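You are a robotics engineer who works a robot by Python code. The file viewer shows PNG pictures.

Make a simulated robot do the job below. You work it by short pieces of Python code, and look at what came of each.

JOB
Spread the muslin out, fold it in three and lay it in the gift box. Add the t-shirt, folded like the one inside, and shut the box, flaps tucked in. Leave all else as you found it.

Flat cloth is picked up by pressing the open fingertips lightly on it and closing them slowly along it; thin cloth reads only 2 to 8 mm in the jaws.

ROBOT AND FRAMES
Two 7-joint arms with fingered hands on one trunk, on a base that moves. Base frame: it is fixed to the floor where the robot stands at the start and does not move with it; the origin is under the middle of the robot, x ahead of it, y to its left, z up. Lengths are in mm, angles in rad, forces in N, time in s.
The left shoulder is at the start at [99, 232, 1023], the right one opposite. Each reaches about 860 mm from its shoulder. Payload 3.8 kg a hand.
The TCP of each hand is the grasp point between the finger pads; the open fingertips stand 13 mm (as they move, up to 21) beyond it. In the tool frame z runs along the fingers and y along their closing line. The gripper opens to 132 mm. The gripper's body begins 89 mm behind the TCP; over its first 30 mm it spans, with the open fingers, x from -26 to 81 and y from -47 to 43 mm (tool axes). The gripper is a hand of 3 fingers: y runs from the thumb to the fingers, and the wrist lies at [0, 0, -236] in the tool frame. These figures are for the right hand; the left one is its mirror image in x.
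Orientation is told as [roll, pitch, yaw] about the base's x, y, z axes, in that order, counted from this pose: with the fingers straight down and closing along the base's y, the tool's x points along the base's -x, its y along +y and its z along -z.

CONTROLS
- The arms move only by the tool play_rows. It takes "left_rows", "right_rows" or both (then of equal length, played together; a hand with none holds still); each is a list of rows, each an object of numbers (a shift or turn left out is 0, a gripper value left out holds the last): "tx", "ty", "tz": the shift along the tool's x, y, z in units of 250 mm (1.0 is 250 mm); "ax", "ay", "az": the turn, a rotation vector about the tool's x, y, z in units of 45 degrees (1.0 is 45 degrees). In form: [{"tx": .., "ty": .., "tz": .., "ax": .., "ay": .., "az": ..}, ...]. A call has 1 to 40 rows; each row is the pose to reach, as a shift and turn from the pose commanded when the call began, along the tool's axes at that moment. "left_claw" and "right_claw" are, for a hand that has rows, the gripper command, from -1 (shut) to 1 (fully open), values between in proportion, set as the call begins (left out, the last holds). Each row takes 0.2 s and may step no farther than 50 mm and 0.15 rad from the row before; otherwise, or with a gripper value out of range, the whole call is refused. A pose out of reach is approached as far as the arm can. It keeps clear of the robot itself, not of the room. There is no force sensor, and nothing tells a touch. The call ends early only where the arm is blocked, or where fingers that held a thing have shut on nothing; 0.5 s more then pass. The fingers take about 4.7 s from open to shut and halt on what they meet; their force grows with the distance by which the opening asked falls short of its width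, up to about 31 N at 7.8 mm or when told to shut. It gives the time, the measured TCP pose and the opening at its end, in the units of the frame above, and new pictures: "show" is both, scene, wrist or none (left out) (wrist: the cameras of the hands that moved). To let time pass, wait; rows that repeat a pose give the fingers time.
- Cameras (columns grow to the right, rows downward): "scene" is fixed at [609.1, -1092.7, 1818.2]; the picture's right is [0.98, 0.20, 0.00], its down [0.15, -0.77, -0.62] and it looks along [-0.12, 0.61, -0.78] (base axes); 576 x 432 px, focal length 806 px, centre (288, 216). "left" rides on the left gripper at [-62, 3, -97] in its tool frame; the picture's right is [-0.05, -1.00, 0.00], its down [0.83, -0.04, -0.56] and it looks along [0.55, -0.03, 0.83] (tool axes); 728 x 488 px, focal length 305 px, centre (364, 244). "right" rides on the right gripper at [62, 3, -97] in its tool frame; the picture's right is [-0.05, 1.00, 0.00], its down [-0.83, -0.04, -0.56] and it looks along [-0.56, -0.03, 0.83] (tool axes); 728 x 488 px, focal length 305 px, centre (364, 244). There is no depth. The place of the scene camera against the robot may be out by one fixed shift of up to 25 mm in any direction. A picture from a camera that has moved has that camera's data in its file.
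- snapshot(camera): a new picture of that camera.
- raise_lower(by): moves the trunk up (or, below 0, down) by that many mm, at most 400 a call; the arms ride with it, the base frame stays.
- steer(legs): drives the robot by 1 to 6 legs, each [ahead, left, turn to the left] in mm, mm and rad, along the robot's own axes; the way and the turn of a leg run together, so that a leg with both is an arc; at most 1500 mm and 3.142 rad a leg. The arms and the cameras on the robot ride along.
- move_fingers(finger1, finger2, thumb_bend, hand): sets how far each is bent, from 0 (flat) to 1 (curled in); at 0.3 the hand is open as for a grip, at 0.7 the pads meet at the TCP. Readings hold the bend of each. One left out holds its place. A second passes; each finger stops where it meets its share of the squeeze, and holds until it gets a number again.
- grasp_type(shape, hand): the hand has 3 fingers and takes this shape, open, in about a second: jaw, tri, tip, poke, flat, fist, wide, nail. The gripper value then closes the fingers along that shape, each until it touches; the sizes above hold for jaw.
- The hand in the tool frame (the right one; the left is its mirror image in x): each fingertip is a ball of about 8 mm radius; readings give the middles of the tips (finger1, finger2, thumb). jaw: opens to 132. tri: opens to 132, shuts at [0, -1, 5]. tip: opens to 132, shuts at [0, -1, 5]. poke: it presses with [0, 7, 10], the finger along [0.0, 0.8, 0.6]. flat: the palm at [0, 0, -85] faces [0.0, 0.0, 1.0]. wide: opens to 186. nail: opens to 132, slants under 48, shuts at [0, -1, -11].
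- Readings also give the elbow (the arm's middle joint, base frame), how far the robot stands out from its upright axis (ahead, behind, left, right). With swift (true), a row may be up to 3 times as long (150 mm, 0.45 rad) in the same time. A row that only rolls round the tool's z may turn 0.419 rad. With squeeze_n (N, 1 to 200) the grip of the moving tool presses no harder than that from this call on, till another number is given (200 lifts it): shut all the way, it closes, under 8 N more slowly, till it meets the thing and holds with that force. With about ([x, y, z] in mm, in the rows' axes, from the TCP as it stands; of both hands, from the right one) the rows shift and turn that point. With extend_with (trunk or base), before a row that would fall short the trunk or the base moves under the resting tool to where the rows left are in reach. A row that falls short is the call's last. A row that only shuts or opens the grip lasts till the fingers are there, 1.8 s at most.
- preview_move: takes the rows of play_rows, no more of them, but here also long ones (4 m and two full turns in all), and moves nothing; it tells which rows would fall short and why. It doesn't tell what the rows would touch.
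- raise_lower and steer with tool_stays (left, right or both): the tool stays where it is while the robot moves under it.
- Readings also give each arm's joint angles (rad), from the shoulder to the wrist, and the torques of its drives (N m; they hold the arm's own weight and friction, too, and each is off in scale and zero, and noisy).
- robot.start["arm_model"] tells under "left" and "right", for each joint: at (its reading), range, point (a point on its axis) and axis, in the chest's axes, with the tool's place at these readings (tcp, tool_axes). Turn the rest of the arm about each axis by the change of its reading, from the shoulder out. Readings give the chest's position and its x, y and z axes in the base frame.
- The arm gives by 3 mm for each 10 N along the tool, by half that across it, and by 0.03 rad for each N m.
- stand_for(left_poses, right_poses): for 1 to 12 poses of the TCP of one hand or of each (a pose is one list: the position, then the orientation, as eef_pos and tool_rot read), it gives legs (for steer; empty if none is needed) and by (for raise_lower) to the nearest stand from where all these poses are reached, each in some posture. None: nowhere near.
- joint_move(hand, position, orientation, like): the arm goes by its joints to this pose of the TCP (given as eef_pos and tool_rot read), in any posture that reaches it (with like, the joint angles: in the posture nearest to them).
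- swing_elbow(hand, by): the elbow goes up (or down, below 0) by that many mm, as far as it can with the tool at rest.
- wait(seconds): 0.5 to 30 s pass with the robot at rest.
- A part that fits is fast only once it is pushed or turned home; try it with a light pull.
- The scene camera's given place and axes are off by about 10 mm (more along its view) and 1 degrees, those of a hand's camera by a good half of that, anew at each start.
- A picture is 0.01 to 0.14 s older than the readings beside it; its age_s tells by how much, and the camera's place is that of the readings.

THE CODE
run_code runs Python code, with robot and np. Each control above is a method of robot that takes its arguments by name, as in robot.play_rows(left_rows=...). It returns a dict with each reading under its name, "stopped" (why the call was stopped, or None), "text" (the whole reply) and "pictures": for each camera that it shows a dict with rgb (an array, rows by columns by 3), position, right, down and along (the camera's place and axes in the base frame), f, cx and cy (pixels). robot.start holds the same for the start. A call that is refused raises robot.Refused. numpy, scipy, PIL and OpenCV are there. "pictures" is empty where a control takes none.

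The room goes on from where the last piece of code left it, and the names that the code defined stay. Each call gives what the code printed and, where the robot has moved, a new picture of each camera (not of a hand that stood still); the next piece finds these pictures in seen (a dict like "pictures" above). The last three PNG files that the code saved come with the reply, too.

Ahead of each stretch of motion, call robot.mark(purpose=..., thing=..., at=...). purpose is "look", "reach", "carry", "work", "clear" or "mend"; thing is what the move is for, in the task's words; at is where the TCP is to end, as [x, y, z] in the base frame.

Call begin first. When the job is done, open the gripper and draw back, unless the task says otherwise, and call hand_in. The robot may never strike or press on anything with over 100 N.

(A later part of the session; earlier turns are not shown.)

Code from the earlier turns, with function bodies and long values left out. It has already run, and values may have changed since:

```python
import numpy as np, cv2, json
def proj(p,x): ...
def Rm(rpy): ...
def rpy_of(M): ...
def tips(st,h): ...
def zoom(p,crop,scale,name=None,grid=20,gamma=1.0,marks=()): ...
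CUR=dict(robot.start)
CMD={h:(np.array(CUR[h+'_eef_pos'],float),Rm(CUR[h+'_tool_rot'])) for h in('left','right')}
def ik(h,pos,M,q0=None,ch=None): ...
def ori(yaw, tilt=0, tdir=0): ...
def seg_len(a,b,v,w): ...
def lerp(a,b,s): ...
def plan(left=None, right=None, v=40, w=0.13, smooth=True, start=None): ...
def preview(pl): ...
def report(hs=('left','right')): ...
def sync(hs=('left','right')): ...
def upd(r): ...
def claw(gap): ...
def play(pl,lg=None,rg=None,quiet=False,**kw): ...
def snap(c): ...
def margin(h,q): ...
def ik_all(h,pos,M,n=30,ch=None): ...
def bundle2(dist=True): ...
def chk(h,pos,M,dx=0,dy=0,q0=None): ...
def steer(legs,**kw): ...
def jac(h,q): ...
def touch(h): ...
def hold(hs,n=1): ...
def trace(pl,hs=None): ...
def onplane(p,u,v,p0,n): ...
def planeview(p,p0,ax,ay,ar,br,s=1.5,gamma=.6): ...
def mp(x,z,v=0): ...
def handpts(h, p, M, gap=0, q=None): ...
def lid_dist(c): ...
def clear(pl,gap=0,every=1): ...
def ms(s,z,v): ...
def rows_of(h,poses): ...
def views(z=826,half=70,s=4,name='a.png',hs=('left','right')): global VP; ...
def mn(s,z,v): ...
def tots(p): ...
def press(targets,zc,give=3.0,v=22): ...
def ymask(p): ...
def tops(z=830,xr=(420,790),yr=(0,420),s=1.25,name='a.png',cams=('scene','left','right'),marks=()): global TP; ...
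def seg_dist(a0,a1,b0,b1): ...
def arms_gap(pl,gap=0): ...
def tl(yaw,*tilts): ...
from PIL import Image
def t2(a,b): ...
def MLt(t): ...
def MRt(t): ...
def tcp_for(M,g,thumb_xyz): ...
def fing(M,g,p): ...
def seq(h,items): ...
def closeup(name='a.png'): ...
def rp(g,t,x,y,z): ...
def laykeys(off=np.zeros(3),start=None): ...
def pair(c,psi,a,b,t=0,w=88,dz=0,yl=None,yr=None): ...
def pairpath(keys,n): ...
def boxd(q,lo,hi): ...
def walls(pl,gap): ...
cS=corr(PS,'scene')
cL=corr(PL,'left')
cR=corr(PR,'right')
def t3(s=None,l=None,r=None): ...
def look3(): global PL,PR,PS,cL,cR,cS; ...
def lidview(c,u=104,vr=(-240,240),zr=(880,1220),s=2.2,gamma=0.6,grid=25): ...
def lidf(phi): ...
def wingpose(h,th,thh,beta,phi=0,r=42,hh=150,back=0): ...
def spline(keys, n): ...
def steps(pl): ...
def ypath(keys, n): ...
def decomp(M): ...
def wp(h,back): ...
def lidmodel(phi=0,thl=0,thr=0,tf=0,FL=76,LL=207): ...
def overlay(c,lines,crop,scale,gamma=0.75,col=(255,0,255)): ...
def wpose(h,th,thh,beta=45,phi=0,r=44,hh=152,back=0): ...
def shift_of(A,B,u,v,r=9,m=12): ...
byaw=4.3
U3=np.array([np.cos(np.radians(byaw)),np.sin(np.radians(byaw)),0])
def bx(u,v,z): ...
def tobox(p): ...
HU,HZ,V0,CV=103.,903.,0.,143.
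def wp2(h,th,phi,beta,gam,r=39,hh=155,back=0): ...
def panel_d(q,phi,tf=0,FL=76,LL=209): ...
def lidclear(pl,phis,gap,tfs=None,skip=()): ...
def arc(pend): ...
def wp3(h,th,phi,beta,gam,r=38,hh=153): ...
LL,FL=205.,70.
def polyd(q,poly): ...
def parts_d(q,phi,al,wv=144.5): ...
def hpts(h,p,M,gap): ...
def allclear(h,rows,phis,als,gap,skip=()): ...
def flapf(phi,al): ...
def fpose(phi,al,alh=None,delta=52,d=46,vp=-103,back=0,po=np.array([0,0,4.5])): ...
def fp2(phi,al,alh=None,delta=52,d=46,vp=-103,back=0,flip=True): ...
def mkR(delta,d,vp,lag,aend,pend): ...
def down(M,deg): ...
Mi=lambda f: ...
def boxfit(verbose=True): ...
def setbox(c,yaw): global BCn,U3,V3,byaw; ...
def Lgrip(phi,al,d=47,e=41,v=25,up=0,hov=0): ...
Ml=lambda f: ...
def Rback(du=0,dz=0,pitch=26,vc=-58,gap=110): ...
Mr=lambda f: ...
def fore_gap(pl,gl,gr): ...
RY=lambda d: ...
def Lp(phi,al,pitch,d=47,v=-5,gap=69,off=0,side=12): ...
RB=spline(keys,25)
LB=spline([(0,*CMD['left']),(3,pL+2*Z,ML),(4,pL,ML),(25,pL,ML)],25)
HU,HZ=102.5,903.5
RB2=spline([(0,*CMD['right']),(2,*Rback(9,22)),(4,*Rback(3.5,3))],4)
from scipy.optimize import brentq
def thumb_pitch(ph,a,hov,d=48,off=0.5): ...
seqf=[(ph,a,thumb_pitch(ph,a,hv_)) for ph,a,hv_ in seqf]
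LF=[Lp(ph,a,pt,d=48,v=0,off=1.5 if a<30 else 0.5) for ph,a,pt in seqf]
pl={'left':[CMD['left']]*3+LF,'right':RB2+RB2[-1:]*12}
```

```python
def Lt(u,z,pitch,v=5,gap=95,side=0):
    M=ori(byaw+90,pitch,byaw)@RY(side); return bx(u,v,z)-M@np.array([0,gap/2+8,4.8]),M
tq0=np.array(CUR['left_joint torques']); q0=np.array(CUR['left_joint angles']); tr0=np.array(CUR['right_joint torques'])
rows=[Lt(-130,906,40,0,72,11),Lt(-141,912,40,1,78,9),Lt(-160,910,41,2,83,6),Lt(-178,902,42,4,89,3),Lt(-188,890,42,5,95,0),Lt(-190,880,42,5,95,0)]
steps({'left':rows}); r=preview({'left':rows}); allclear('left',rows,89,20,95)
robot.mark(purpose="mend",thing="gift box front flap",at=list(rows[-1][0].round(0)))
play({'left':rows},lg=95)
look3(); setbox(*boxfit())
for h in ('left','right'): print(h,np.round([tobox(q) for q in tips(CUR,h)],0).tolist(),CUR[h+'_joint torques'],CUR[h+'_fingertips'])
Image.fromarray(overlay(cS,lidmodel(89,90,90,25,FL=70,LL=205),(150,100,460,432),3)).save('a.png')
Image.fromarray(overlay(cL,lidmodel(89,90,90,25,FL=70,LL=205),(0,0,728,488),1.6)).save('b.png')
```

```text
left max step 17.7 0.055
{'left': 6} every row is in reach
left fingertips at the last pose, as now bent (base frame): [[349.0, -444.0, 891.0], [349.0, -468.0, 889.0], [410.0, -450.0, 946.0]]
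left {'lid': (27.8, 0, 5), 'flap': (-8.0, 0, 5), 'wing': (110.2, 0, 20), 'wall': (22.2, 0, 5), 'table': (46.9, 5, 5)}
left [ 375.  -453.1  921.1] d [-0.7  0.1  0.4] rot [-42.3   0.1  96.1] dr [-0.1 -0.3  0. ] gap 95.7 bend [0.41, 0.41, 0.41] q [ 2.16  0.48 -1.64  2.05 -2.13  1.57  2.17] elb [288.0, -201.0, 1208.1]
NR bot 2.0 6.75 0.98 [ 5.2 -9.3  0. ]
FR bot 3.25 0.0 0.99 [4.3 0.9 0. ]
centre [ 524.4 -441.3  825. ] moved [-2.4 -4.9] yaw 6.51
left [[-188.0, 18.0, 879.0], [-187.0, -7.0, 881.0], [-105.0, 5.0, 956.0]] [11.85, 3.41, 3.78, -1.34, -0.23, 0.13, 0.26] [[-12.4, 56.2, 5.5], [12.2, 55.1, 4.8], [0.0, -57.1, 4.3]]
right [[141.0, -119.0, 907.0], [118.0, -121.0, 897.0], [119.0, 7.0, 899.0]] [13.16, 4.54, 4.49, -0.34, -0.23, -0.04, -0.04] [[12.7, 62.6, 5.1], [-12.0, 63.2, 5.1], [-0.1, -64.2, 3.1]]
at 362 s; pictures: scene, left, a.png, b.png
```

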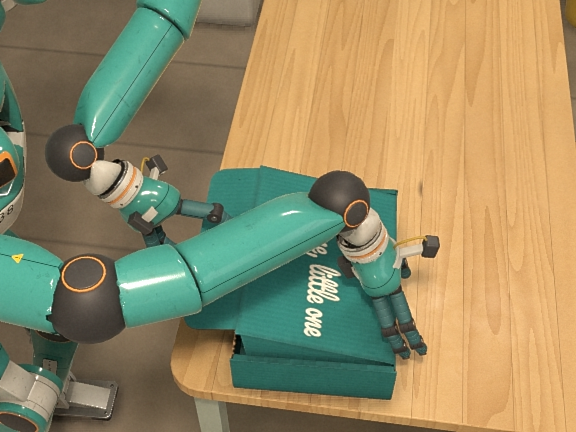

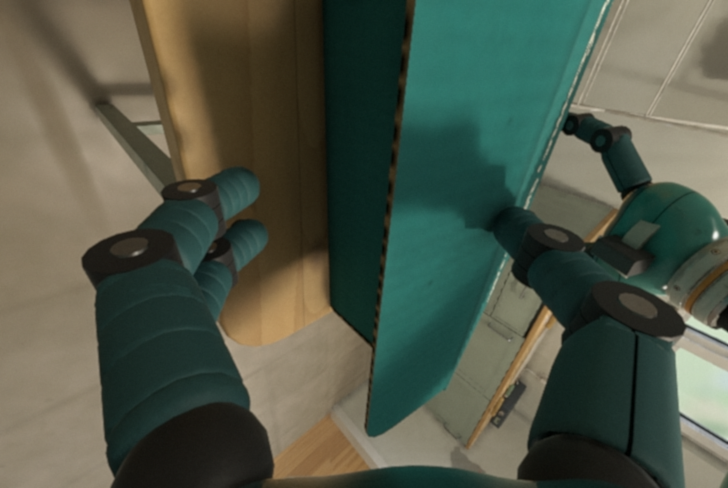

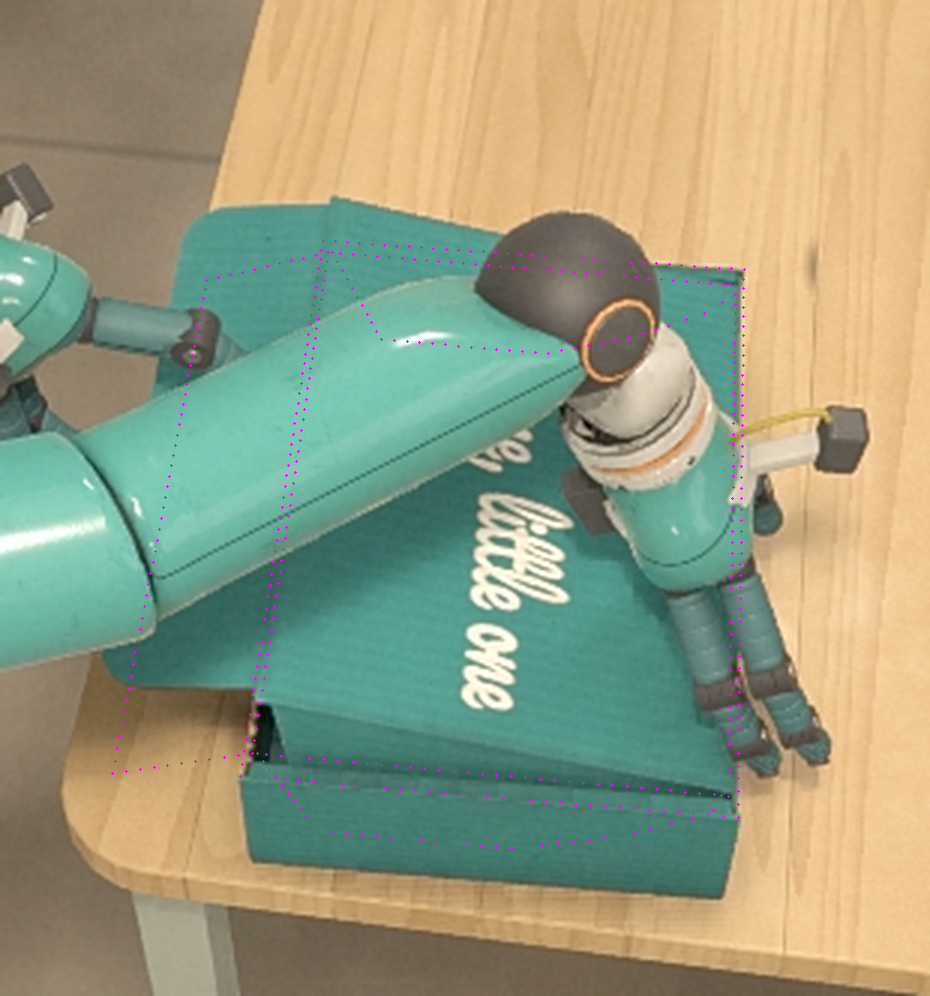

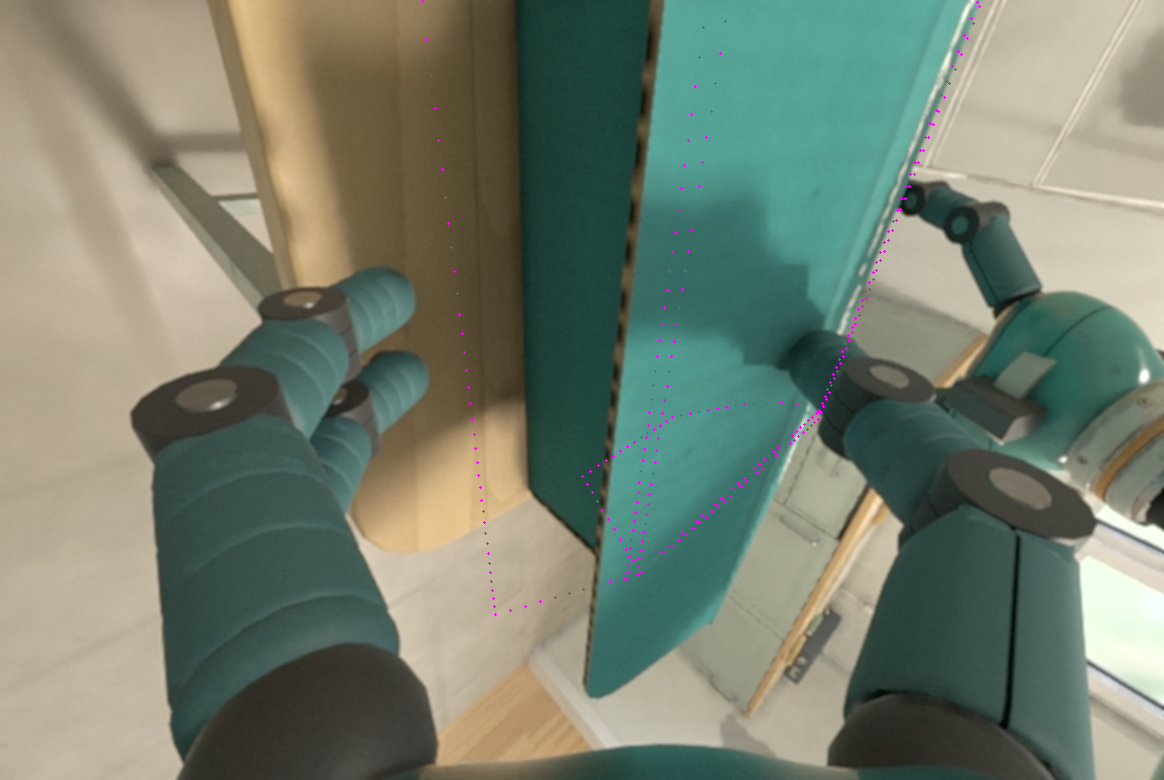

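```python
import inspect
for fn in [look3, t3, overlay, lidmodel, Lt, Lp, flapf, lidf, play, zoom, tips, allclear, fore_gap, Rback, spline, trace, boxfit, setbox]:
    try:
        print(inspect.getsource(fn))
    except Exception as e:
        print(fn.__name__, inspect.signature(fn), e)
PS,PL,PR,cS,cL,cR = look3()
```

```text
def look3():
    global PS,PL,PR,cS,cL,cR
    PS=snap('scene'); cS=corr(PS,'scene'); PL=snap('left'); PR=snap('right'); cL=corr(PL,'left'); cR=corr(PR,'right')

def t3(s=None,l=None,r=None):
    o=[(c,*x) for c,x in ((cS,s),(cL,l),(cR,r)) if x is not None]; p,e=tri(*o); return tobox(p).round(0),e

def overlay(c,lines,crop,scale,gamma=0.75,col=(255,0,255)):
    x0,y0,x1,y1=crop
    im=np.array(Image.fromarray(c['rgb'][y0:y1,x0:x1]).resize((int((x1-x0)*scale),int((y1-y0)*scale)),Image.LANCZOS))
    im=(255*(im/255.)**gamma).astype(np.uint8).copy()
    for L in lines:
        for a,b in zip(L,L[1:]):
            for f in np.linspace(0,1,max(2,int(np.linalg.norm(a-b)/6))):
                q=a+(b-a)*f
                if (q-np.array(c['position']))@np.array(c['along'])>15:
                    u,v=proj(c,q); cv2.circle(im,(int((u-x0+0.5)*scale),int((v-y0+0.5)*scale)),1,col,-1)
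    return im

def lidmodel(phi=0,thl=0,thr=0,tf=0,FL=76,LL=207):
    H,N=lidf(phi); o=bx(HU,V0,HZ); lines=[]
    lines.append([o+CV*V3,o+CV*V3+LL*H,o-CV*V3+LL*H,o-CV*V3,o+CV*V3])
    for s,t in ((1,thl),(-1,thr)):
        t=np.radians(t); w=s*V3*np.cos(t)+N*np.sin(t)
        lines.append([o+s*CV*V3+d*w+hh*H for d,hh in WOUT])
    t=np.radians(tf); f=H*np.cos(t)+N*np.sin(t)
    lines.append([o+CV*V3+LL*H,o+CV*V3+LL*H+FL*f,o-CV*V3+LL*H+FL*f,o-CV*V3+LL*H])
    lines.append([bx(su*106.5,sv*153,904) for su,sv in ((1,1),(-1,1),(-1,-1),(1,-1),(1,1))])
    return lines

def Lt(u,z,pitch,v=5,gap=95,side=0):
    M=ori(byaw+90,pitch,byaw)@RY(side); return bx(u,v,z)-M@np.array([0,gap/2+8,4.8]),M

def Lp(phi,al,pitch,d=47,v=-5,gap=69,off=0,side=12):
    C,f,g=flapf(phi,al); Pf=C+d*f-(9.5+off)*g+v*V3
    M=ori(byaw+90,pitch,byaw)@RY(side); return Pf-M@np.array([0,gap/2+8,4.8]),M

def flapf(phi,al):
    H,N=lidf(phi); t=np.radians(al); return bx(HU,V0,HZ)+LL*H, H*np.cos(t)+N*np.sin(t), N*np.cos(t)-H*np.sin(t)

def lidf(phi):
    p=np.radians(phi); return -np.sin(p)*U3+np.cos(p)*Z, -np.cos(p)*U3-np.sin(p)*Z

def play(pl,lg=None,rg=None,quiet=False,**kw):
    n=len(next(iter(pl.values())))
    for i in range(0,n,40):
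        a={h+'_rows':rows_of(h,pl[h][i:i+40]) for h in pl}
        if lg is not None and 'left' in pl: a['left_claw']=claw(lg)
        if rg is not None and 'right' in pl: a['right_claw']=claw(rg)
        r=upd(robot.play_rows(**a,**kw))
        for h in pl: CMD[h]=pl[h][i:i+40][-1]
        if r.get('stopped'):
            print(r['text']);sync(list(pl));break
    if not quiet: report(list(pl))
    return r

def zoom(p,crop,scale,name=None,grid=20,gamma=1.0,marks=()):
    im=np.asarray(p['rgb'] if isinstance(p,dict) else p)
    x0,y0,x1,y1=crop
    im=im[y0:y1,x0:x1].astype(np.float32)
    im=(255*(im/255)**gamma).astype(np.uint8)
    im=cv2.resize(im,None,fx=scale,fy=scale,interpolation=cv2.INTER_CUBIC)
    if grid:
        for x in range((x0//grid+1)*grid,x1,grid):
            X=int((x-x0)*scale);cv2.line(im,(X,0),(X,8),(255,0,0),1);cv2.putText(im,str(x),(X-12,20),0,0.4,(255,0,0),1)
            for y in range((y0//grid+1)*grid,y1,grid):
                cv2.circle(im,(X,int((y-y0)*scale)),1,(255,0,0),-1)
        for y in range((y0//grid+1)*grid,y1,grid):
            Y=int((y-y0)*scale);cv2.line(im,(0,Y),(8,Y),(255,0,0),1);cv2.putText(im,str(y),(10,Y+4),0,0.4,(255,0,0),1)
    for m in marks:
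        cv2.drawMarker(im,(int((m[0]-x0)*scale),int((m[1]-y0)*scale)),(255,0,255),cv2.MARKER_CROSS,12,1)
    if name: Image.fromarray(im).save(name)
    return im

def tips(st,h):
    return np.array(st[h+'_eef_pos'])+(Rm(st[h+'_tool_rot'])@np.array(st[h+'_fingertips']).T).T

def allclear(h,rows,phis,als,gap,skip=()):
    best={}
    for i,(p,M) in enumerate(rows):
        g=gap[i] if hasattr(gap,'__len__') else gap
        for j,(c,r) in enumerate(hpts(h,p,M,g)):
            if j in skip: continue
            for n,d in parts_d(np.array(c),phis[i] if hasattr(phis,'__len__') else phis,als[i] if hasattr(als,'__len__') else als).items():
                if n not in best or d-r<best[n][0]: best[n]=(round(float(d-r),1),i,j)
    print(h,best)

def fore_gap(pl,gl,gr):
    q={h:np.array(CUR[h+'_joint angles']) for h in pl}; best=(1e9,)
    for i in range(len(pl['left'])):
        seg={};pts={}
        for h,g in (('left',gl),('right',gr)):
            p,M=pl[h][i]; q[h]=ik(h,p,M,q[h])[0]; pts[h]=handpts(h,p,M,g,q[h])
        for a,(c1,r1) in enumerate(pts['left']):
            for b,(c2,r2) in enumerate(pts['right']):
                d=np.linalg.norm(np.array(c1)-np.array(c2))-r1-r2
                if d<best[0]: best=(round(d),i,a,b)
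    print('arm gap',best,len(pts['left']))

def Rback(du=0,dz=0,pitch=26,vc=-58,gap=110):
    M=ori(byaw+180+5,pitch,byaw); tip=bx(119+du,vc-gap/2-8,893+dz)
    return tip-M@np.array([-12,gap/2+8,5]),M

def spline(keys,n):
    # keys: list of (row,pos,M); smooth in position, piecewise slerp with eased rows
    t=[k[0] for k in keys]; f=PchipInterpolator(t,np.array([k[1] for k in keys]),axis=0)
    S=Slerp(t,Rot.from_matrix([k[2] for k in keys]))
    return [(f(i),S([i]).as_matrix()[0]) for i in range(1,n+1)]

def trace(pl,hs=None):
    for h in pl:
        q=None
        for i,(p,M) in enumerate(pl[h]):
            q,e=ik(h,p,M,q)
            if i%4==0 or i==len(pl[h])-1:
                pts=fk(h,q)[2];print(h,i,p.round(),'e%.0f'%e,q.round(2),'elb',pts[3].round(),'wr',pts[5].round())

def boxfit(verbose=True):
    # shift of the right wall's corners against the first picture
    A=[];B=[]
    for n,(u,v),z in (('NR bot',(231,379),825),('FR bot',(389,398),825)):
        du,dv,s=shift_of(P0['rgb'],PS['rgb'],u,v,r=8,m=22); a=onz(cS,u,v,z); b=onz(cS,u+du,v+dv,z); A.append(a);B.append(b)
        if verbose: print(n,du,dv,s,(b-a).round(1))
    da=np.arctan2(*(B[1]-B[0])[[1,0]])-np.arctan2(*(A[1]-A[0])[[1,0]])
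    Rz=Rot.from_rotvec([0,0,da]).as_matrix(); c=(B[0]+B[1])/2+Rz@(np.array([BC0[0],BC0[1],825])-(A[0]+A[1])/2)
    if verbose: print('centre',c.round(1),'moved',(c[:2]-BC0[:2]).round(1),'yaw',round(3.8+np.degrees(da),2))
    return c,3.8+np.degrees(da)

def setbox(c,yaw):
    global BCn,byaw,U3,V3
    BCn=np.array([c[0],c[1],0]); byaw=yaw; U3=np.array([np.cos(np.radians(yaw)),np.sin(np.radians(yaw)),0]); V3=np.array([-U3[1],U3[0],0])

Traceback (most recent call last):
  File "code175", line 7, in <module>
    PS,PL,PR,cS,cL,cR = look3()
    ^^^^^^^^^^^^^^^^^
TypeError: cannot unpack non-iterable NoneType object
at 362 s; pictures: none, as the robot has not moved
```

```python
look3()
setbox(*boxfit())
print([tobox(t).round(0) for t in tips(CUR,'left')],[tobox(t).round(0) for t in tips(CUR,'right')])
Image.fromarray(overlay(cS,lidmodel(77,90,90,24,FL=70,LL=205),(120,150,460,420),3.4)).save('a.png')
Image.fromarray(overlay(cL,lidmodel(77,90,90,24,FL=70,LL=205),(0,0,728,488),1.6)).save('b.png')
Image.fromarray(overlay(cR,lidmodel(77,90,90,24,FL=70,LL=205),(0,0,728,488),1.6)).save('c.png')
```

```text
NR bot 2.0 6.75 0.98 [ 5.2 -9.3  0. ]
FR bot 3.25 0.0 0.99 [4.3 0.9 0. ]
centre [ 524.4 -441.3  825. ] moved [-2.4 -4.9] yaw 6.51
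[array([-188.,   18.,  879.]), array([-187.,   -7.,  881.]), array([-105.,    5.,  956.])] [array([ 141., -119.,  907.]), array([ 118., -121.,  897.]), array([119.,   7., 899.])]
at 362 s; pictures: a.png, b.png, c.png
```

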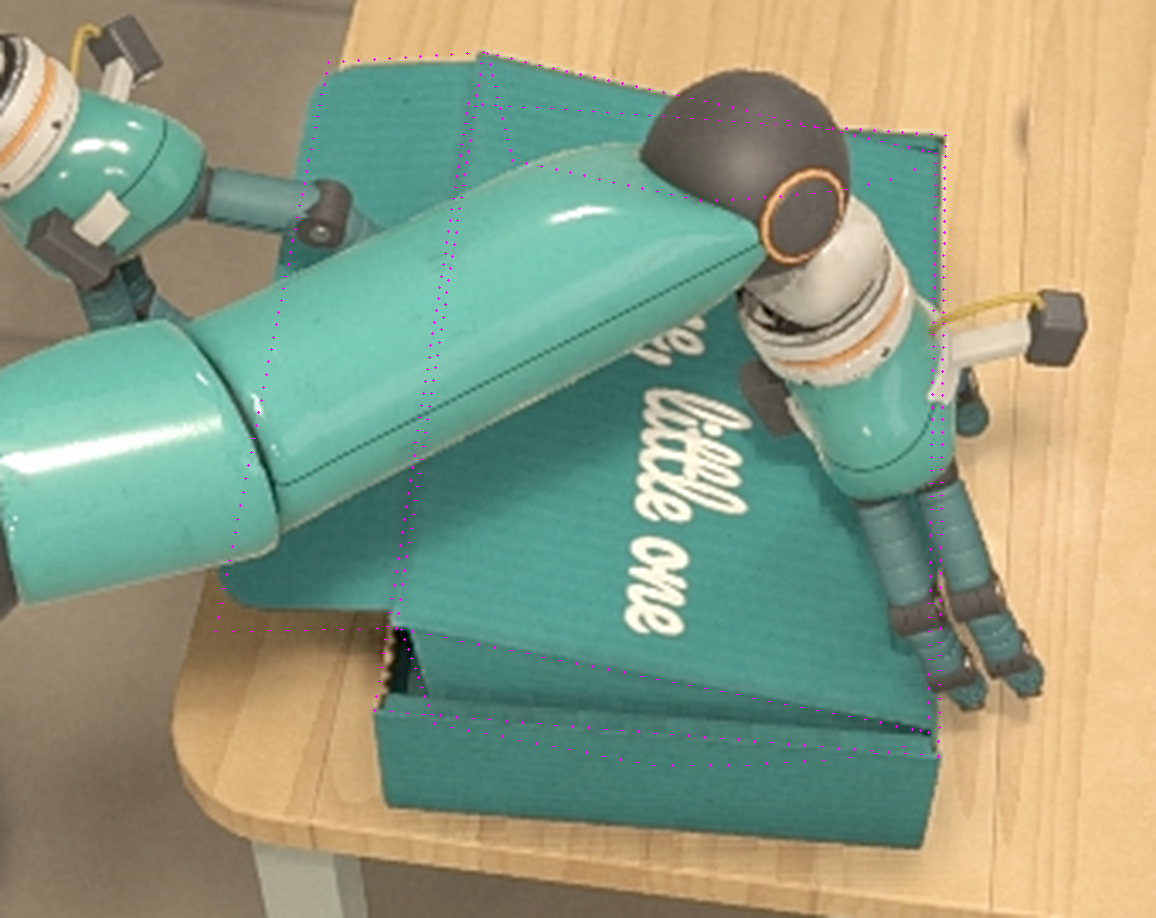

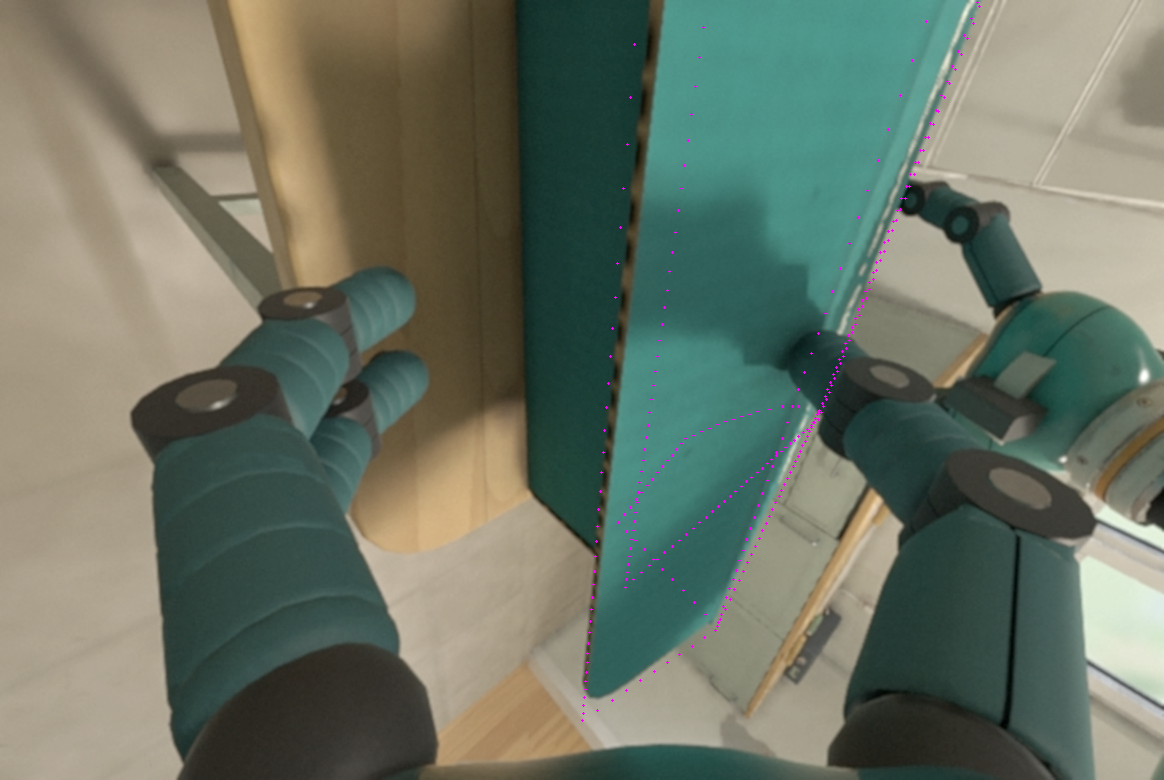

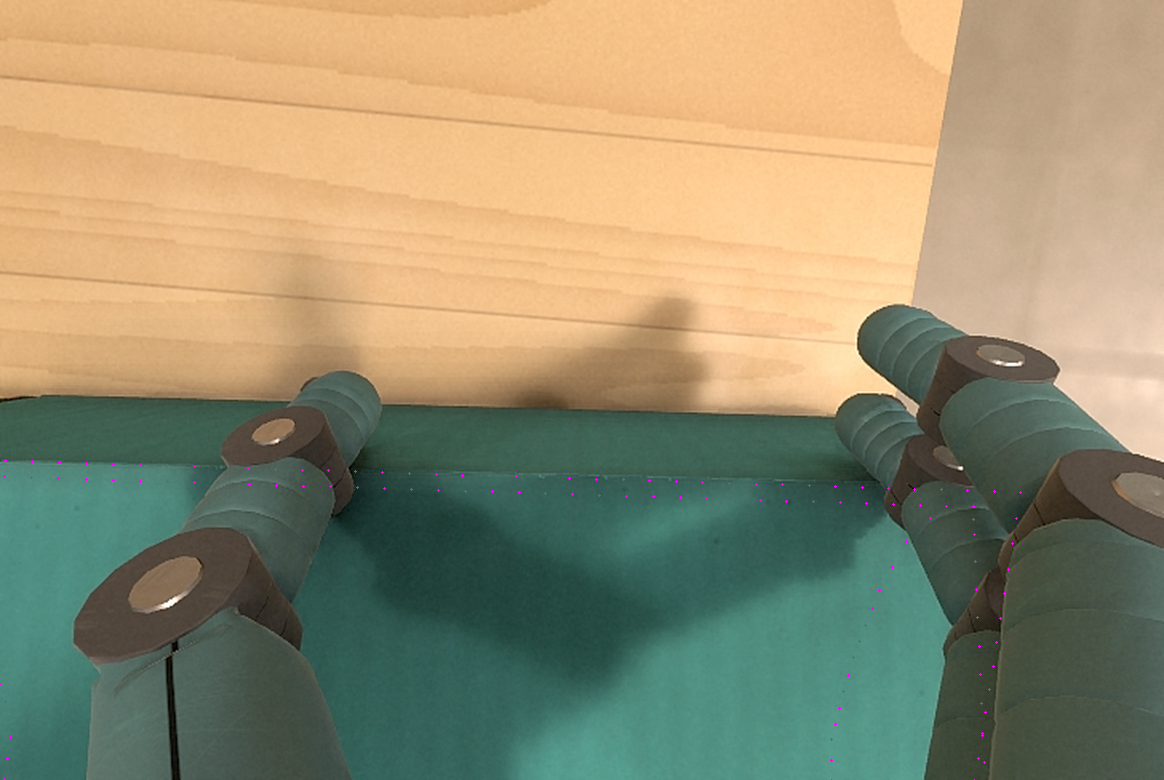

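```python
Image.fromarray(zoom(cL,(60,100,560,400),2.4,grid=20,gamma=0.7)).save('a.png')
Image.fromarray(zoom(cL,(330,0,480,488),2.4,grid=20,gamma=0.7)).save('b.png')
print({k:v for k,v in CUR.items() if k.startswith('left') and 'torq' not in k})
```

```text
{'left_eef_pos': [375.0, -453.1, 921.1], 'left_tool_rot': [-0.738, 0.002, 1.677], 'left_finger_gap': 95.7, 'left_shape': 'jaw', 'left_bend': [0.41, 0.41, 0.41], 'left_fingertips': [[-12.4, 56.2, 5.5], [12.2, 55.1, 4.8], [0.0, -57.1, 4.3]], 'left_joint angles': [2.162, 0.478, -1.642, 2.054, -2.129, 1.569, 2.175], 'left_elbow': [288.0, -201.0, 1208.1], "left joints allow a turn about the tool's z of": [5.585, -1.222]}
at 362 s; pictures: a.png, b.png
```

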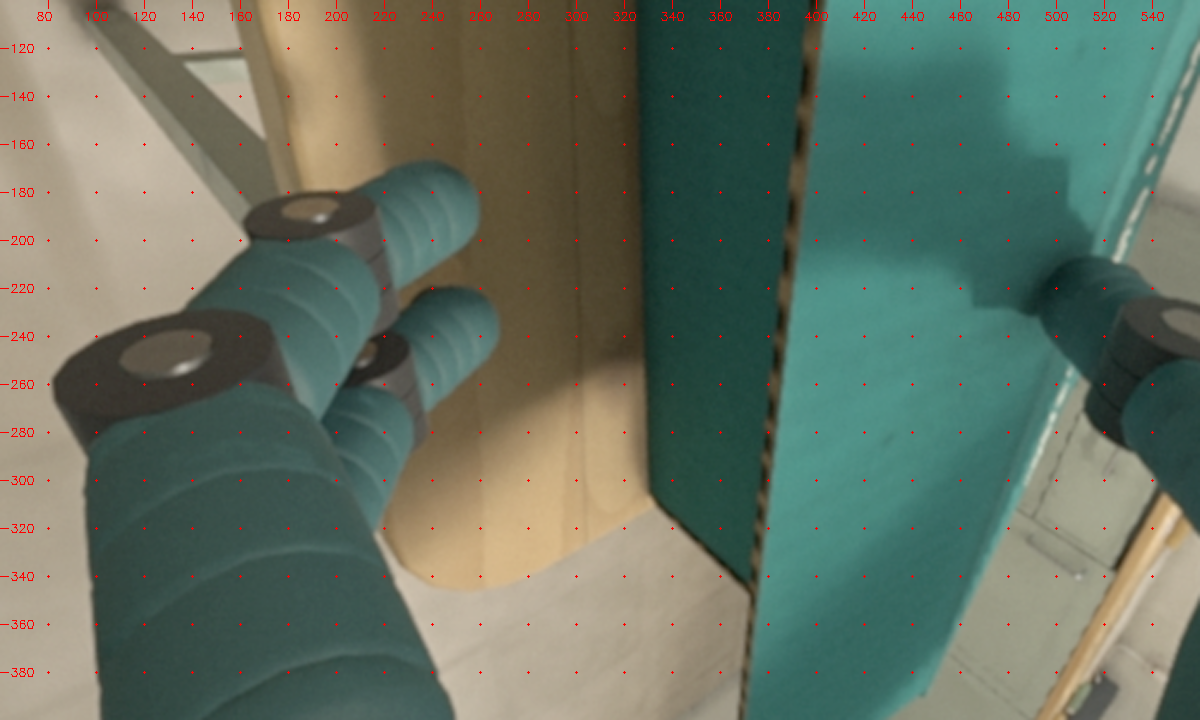

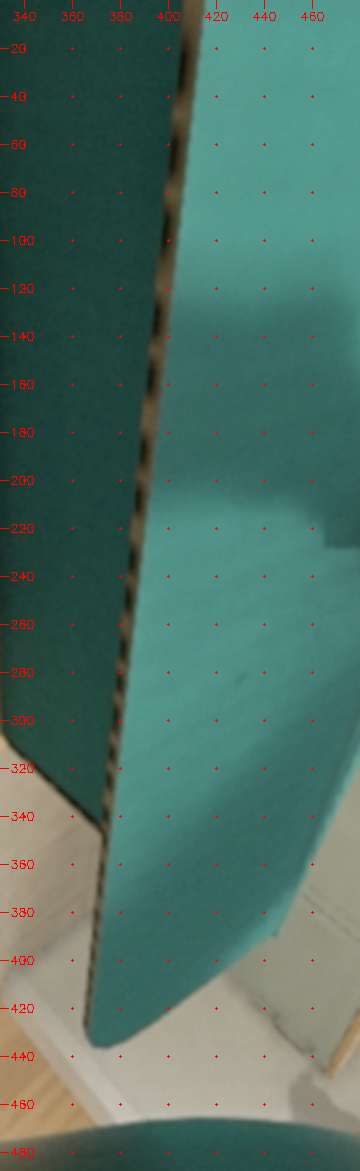

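```python
def ray(c,px):
    d=np.array(c['along'])+np.array(c['right'])*(px[0]-c['cx'])/c['f']+np.array(c['down'])*(px[1]-c['cy'])/c['f']; return np.array(c['position']),d/np.linalg.norm(d)
def sideline(c,pxs):
    o=tobox(np.array(c['position'])); A=[]
    for px in pxs:
        _,d=ray(c,px); A.append(np.degrees(np.arctan2(d[2],d@U3)))
    return o.round(1),np.round(A,2)
print('edge',sideline(cL,[(409.5,10),(401,100),(391,190),(380,290),(370,390)]))
print('crease',sideline(cL,[(550,140),(533,185),(497,275),(470,335),(446,388)]))
print('wall foot',sideline(cL,[(325,100),(328,200),(331,300)]))
o=tobox(np.array(cL['position']))
print('model foot ang',np.degrees(np.arctan2(825-o[2],-106.5-o[0])))
for phi in (76,77,78):
  for al in (22,25,28,31):
    C,f,g=flapf(phi,al); T=tobox(C+70*f); Cb=tobox(C)
    print(phi,al,T[[0,2]].round(1),'ang',round(np.degrees(np.arctan2(T[2]-o[2],T[0]-o[0])),1),'crease',round(np.degrees(np.arctan2(Cb[2]+1.5-o[2],Cb[0]-o[0])),1))
# finger joints in tool frame
p=np.array(CUR['left_eef_pos']);M=Rm(CUR['left_tool_rot'])
def intool(px,x):
    o,d=ray(cL,px); o=M.T@(o-p); d=M.T@d; return (o+d*(x-o[0])/d[0]).round(1)
for x in (-21,-23): print(intool((189,187),x),intool((130,247),x))
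print(intool((238,188),-12.4),intool((250,236),12.2))
for t in tips(CUR,'left'): print(proj(cL,t))
```

```text
edge (array([-227. ,   67.1,  992. ]), array([-40.62, -40.61, -40.91, -41.36, -41.79]))
crease (array([-227. ,   67.1,  992. ]), array([-15.93, -15.95, -16.37, -17.41, -18.75]))
wall foot (array([-227. ,   67.1,  992. ]), array([-53.62, -53.72, -53.87]))
model foot ang -54.17606819049691
76 22 [-165.7  943.4] ang -38.4 crease -16.0
76 25 [-165.1  939.7] ang -40.2 crease -16.0
76 28 [-164.3  936.2] ang -41.7 crease -16.0
76 31 [-163.4  932.6] ang -43.0 crease -16.0
77 22 [-166.4  938.7] ang -41.3 crease -17.5
77 25 [-165.7  935.1] ang -42.9 crease -17.5
77 28 [-164.9  931.5] ang -44.2 crease -17.5
77 31 [-163.8  928. ] ang -45.4 crease -17.5
78 22 [-167.  934.] ang -44.0 crease -19.0
78 25 [-166.2  930.4] ang -45.4 crease -19.0
78 28 [-165.3  926.8] ang -46.5 crease -19.0
78 31 [-164.2  923.3] ang -47.5 crease -19.0
[-21.   61.  -17.4] [-21.   59.  -49.5]
[-23.   58.4 -21.8] [-23.   56.6 -52.2]
[-12.4  54.1   1.8] [12.2 55.4  6.7]
[235.81746677 183.84436918]
[249.22510125 238.48014126]
[517.31459421 222.08018159]
at 362 s; pictures: none, as the robot has not moved
```

```python
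from scipy.optimize import brentq, fsolve
def thumb_gap(pose,phi,al=None,gap=95):
    p,M=pose; t=p+M@np.array([0,-(gap/2+9.3),4.3]); d=parts_d(t,phi,al if al is not None else 90)
    H,N=lidf(phi); a=-(t-bx(HU,V0,HZ))@N-9.5
    if (t-bx(HU,V0,HZ))@H>LL: a=min(d['lid'],d['flap'])-8
    return a
print('now',thumb_gap(CMD['left'],76.3,25.5))
def pitch_for(u,z,phi,al,c=0,side=0,v=5):
    return brentq(lambda p:thumb_gap(Lt(u,z,p,v,95,side),phi,al)-c,-10,60)
def link(Tu,Tz):
    f=lambda x:(tobox(flapf(*x)[0]+70*flapf(*x)[1]-1.5*flapf(*x)[2])[[0,2]]-[Tu,Tz])
    r=np.hypot(Tu-HU,Tz-HZ); al=np.degrees(np.arccos(np.clip((r*r-205**2-70**2)/(2*205*70),-1,1)))
    return fsolve(f,[70,al])
for u,z in [(-173,938),(-168,937),(-160,935),(-145,930),(-125,922),(-110,917),(-104,915)]:
    phi,al=link(u+7.8,z+1.5); pt=pitch_for(u,z,phi,al,0); print(u,z,'phi %.1f al %.1f pitch0 %.1f'%(phi,al,pt))
for pt,u,z in ((8,-176,938),(14,-168,937),(24,-104,915),(14,-104,915)):
  for side in (0,8,12,16):
    print(pt,side,end=' '); fore_gap({'left':[Lt(u,z,pt,5,95,side)],'right':[CMD['right']]},95,110)
```

```text
now -4.5929515680230955
-173 938 phi 76.1 al 26.2 pitch0 8.0
-168 937 phi 73.5 al 36.9 pitch0 12.0
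-160 935 phi 70.8 al 49.7 pitch0 16.5
-145 930 phi 67.9 al 68.0 pitch0 21.7
-125 922 phi 66.3 al 87.8 pitch0 24.4
-110 917 phi 66.2 al 100.9 pitch0 23.6
-104 915 phi 66.4 al 105.9 pitch0 22.8
8 0 arm gap (51, 0, 18, 24) 30
8 8 arm gap (71, 0, 17, 23) 30
8 12 arm gap (79, 0, 17, 23) 30
8 16 arm gap (86, 0, 16, 23) 30
14 0 arm gap (57, 0, 17, 24) 30
14 8 arm gap (74, 0, 16, 23) 30
14 12 arm gap (81, 0, 16, 23) 30
14 16 arm gap (82, 0, 12, 18) 30
24 0 arm gap (43, 0, 18, 24) 30
24 8 arm gap (47, 0, 12, 17) 30
24 12 arm gap (48, 0, 11, 16) 30
24 16 arm gap (49, 0, 11, 16) 30
14 0 arm gap (23, 0, 18, 23) 30
14 8 arm gap (42, 0, 12, 16) 30
14 12 arm gap (44, 0, 12, 16) 30
14 16 arm gap (46, 0, 12, 16) 30
at 362 s; pictures: none, as the robot has not moved
```

```python
c0=thumb_gap(CMD['left'],77.2,21.5); print(c0)
rows=[]
for s in np.linspace(0,1,9)[1:]:
    e=s*s*(3-2*s)*0.5+s*0.5
    u=-190+11*e**2; z=880+58*e
    rows.append(Lt(u,z,pitch_for(u,z,77.2,21.5,min(c0,0)*(1-e)),5,95,0))
print([round(pitch_for(-179,938,77.2,21.5,0),1)])
pl={'left':rows}; steps(pl); allclear('left',rows,77.2,21.5,95); r=preview(pl)
fore_gap({'left':rows,'right':[CMD['right']]*len(rows)},95,110)
```

```text
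-1.967879279427109
[6.8]
left max step 6.0 0.101
left {'lid': (-2.7, 2, 10), 'flap': (-3.1, 0, 10), 'wing': (116.7, 7, 20), 'wall': (42.5, 0, 10), 'table': (51.7, 0, 0)}
{'left': 8} every row is in reach
left fingertips at the last pose, as now bent (base frame): [[344.0, -445.0, 938.0], [348.0, -468.0, 938.0], [457.0, -444.0, 952.0]]
arm gap (51, 7, 18, 24) 30
at 362 s; pictures: scene
```

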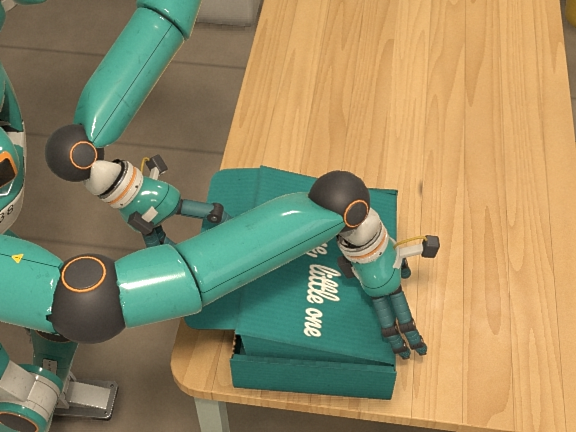

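```python
rows=[]
for s in np.linspace(0,1,9)[1:]:
    e=s*s*(3-2*s)*0.5+s*0.5
    u=-190+11*e**2; z=880+58*e
    rows.append(Lt(u,z,pitch_for(u,z,77.2,21.5,-1.5),5,95,0))
robot.mark(purpose='reach',thing='edge of the box lid front flap',at=[float(x) for x in rows[-1][0]])
play({'left':rows},squeeze_n=25)
look3()
print([tobox(t).round(1) for t in tips(CUR,'left')])
Image.fromarray(zoom(cL,(60,60,600,420),2.2,grid=20,gamma=0.7)).save('a.png')
Image.fromarray(overlay(cS,lidmodel(77.2,90,90,21.5,FL=70,LL=205),(120,130,460,420),3.2)).save('b.png')
```

```text
left [ 399.7 -450.4  948.7] d [-0.7  0.   0.1] rot [-6.2  0.2 96.6] dr [-0.2 -0.2  0.1] gap 95.0 bend [0.41, 0.41, 0.41] q [ 2.08  0.57 -1.4   1.57 -1.48  1.5   1.5 ] elb [289.0, -166.1, 1196.0]
[array([-180.3,   17.4,  937.1]), array([-179.9,   -6.6,  938.2]), array([-67.7,   5.2, 950.6])]
at 364 s; pictures: scene, left, a.png, b.png
```

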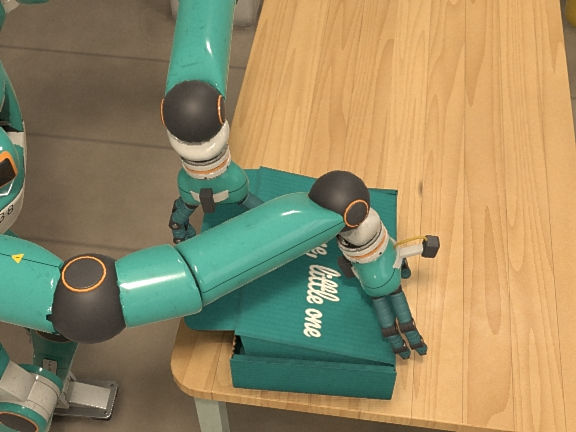

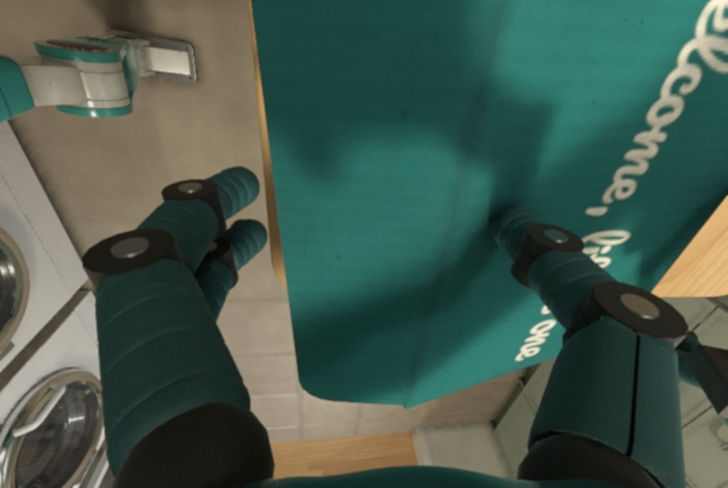

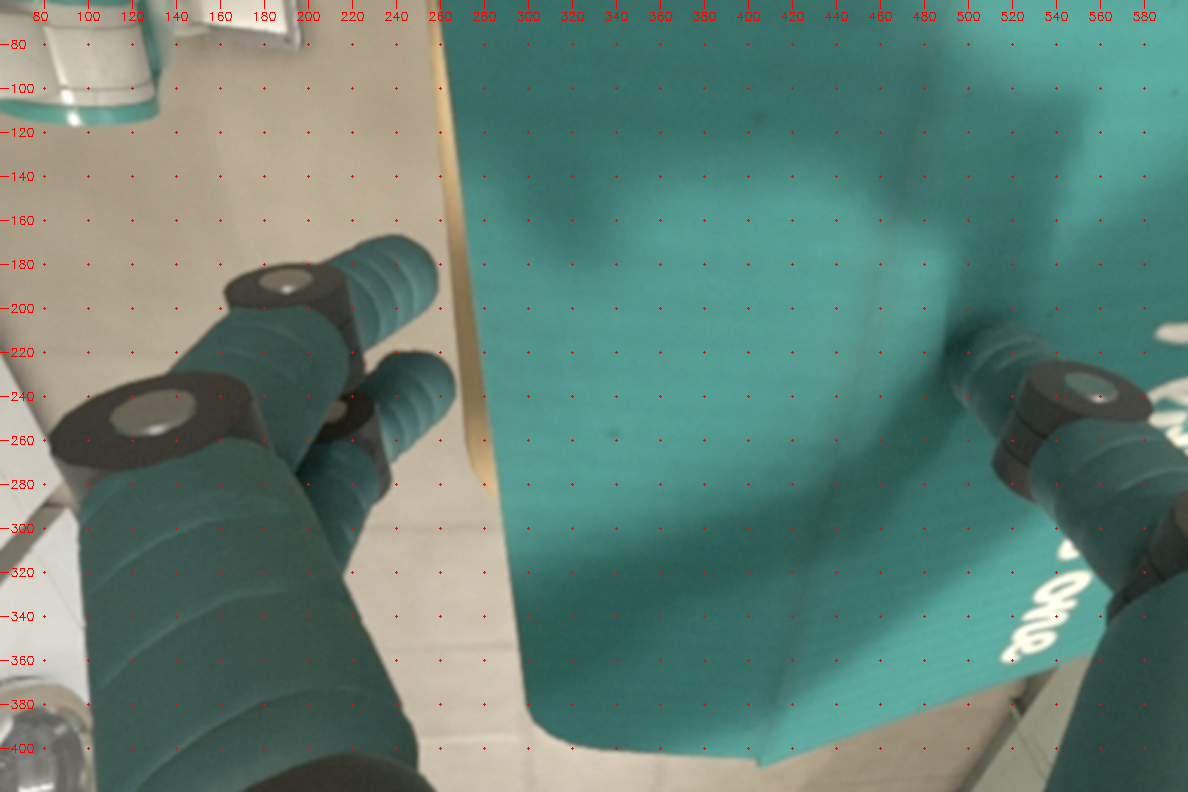

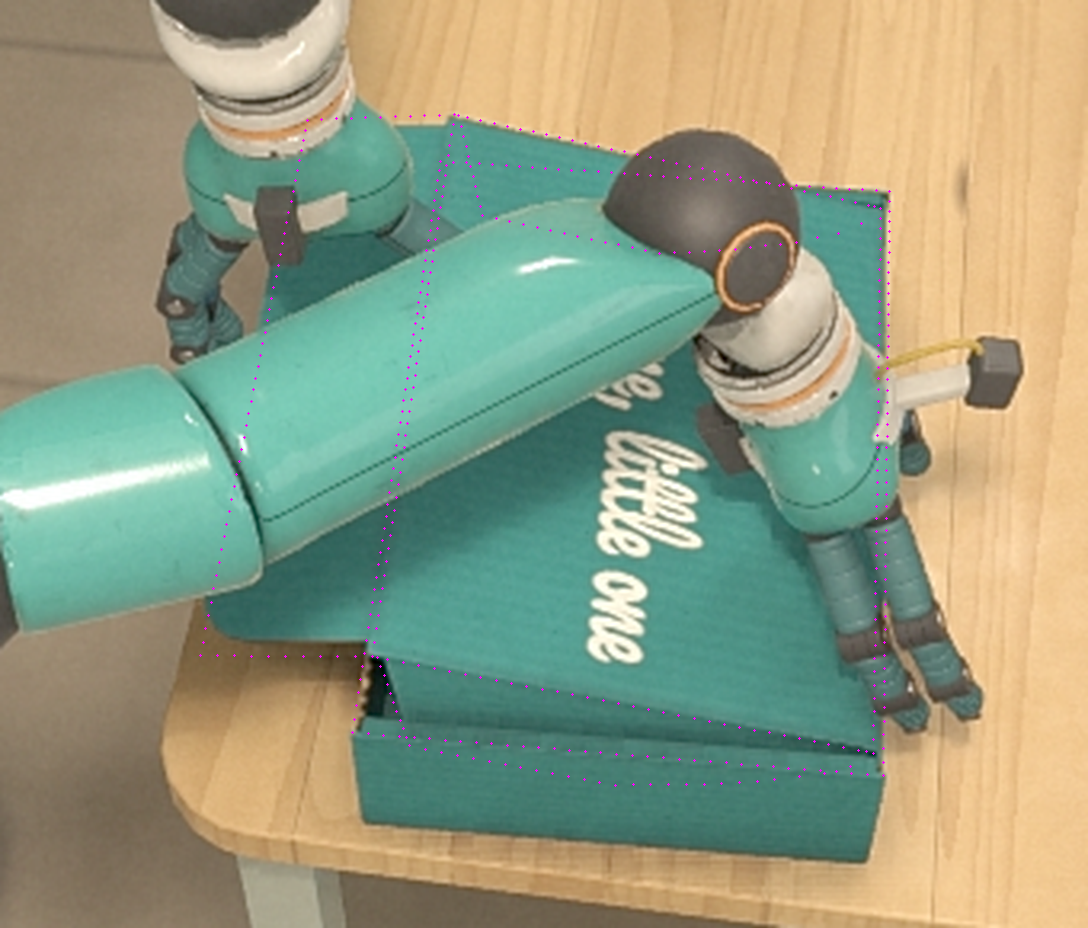

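```python
o2,a2=sideline(cL,[(263.5,100),(271,160),(279,220),(286,280),(298.5,375)]); print(o2,a2)
o3,a3=sideline(cL,[(481,110),(461,180),(443,260),(427,330),(408,400)]); print('crease',a3)
def isect(o1,a1,o2,a2):
    d1=np.array([np.cos(np.radians(a1)),np.sin(np.radians(a1))]);d2=np.array([np.cos(np.radians(a2)),np.sin(np.radians(a2))])
    t=np.linalg.solve(np.array([d1,-d2]).T,np.array(o2)-np.array(o1)); return np.array(o1)+t[0]*d1
print('edge top',isect((-227,992),-40.3,o2[[0,2]],a2[2]),'crease',isect((-227,992),-17.6,o2[[0,2]],a3[2]))
print('ball',sideline(cL,[(238,188),(249,238)]),[ (np.degrees(np.arctan2(tobox(t)[2]-o2[2],tobox(t)[0]-o2[0]))).round(1) for t in tips(CUR,'left')])
```

```text
[-146.5   66.4 1051.6] [ -99.75  -99.84  -99.85 -100.09 -100.24]
crease [-63.28 -63.84 -63.69 -63.56 -64.31]
edge top [-165.85217105  940.14286989] crease [-96.5737941 950.6263704]
ball (array([-146.5,   66.4, 1051.6]), array([-106.4 , -106.29])) [np.float64(-106.4), np.float64(-106.4), np.float64(-52.1)]
at 364 s; pictures: none, as the robot has not moved
```

```python
def pushpose(u,z,comp=3.0,c=-1.0):
    Tu=max(u+7.9-comp,-165.8); phi,al=link(Tu,z+1.8)
    if Tu<=-165.8: phi,al=77.2,21.5
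    pt=pitch_for(u,z,phi,al,c); return Lt(u,z,pt,5,95,0),(round(phi,1),round(al,1),round(pt,1))
rows=[]
for u,z in [(-175,938.3),(-171.5,938.3),(-169,938),(-166,937.3),(-162,936),(-157,934.5),(-152,933)]:
    p,i=pushpose(u,z); rows.append(p); print(u,z,i)
pl={'left':rows}; steps(pl)
robot.mark(purpose='work',thing='fold the box lid front flap inward',at=[float(x) for x in rows[-1][0]])
play(pl)
look3(); bf=boxfit()
print([tobox(t).round(1) for t in tips(CUR,'left')],[tobox(t).round(1) for t in tips(CUR,'right')])
Image.fromarray(zoom(cL,(60,60,600,420),2.2,grid=20,gamma=0.7)).save('a.png')
Image.fromarray(overlay(cS,lidmodel(i[0],90,90,i[1],FL=70,LL=205),(120,130,460,420),3.2)).save('b.png')
```

```text
-175 938.3 (77.2, 21.5, 5.7)
-171.5 938.3 (77.2, 21.5, 5.2)
-169 938 (np.float64(75.3), np.float64(28.7), 8.0)
-166 937.3 (np.float64(73.9), np.float64(35.1), 10.4)
-162 936 (np.float64(72.4), np.float64(42.3), 13.0)
-157 934.5 (np.float64(70.8), np.float64(49.9), 15.6)
-152 933 (np.float64(69.6), np.float64(56.5), 17.6)
left max step 4.3 0.049
left [ 420.3 -448.5  954.5] d [-3.7 -0.8  0.2] rot [-17.2  -0.2  96. ] dr [ 0.1  0.3 -0.5] gap 98.4 bend [0.4, 0.4, 0.4] q [ 2.14  0.59 -1.46  1.65 -1.63  1.44  1.59] elb [285.9, -166.0, 1212.1]
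Traceback (most recent call last):
  File "code183", line 11, in <module>
    look3(); bf=boxfit()
                ~~~~~~^^
  File "code162", line 5, in boxfit
    du,dv,s=shift_of(P0['rgb'],PS['rgb'],u,v,r=8,m=22); a=onz(cS,u,v,z); b=onz(cS,u+du,v+dv,z); A.append(a);B.append(b)
                                                          ~~~^^^^^^^^^^
  File "code2", line 12, in onz
    o,d=ray(p,u,v);return (o+d*(z-o[2])/d[2]).round(1)
        ~~~^^^^^^^
TypeError: ray() takes 2 positional arguments but 3 were given
at 366 s; pictures: scene, left
```

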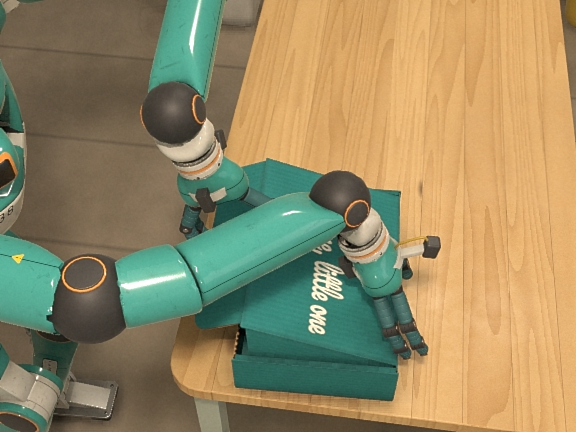

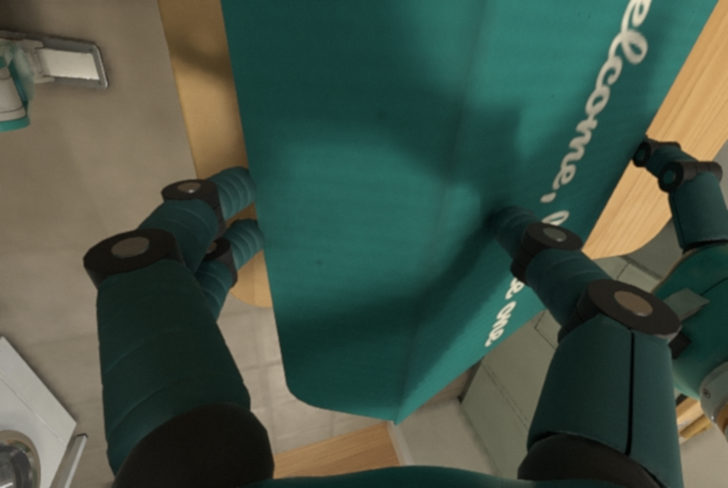

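```python
def ray(c,u,v=None):
    px=u if v is None else (u,v)
    d=np.array(c['along'])+np.array(c['right'])*(px[0]-c['cx'])/c['f']+np.array(c['down'])*(px[1]-c['cy'])/c['f']; return np.array(c['position'],float),d/np.linalg.norm(d)
bf=boxfit(); print('box shift in old frame',tobox(bf[0]).round(1))
report(['left','right'])
print([tobox(t).round(1) for t in tips(CUR,'left')],[tobox(t).round(1) for t in tips(CUR,'right')])
print(CUR['left_fingertips'],CUR['right_fingertips'])
Image.fromarray(zoom(cL,(60,60,600,440),2.2,grid=20,gamma=0.6)).save('a.png')
Image.fromarray(overlay(cS,lidmodel(i[0],90,90,i[1],FL=70,LL=205),(120,130,460,420),3.2)).save('b.png')
Image.fromarray(overlay(cR,lidmodel(i[0],90,90,i[1],FL=70,LL=205),(0,0,728,488),1.6)).save('c.png')
```

```text
NR bot 3.75 7.0 0.98 [ 7.6 -9.2  0. ]
FR bot 5.25 1.25 0.99 [ 7.1 -0.4  0. ]
centre [ 528.  -441.8  825. ] moved [ 1.2 -5.4] yaw 6.13
box shift in old frame [  3.5  -0.9 825. ]
left [ 420.3 -448.5  954.5] d [-3.7 -0.8  0.2] rot [-17.2  -0.2  96. ] dr [ 0.1  0.3 -0.5] gap 98.4 bend [0.4, 0.4, 0.4] q [ 2.14  0.59 -1.46  1.65 -1.63  1.44  1.59] elb [285.9, -166.0, 1212.1]
right [ 654.2 -485.4  905. ] d [ 1.5 -1.3  1.7] rot [   2.3   26.1 -168.5] dr [ 0.2 -0.2 -0.6] gap 110.6 bend [0.37, 0.37, 0.36] q [ 1.85  0.62 -1.3   0.97 -1.87  1.19 -0.91] elb [321.0, -688.2, 1125.1]
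[array([-157.8,   16.8,  931.9]), array([-159. ,   -6.6,  932.3]), array([-48.6,   4.2, 965.9])] [array([ 141.9, -119.9,  908.3]), array([ 119.8, -122.5,  897.4]), array([122. ,   5.3, 898.1])]
[[-11.6, 57.9, 5.7], [11.8, 58.7, 5.0], [0.0, -56.6, 5.6]] [[12.7, 62.6, 5.1], [-12.0, 63.2, 5.1], [0.2, -64.0, 5.2]]
at 366 s; pictures: a.png, b.png, c.png
```

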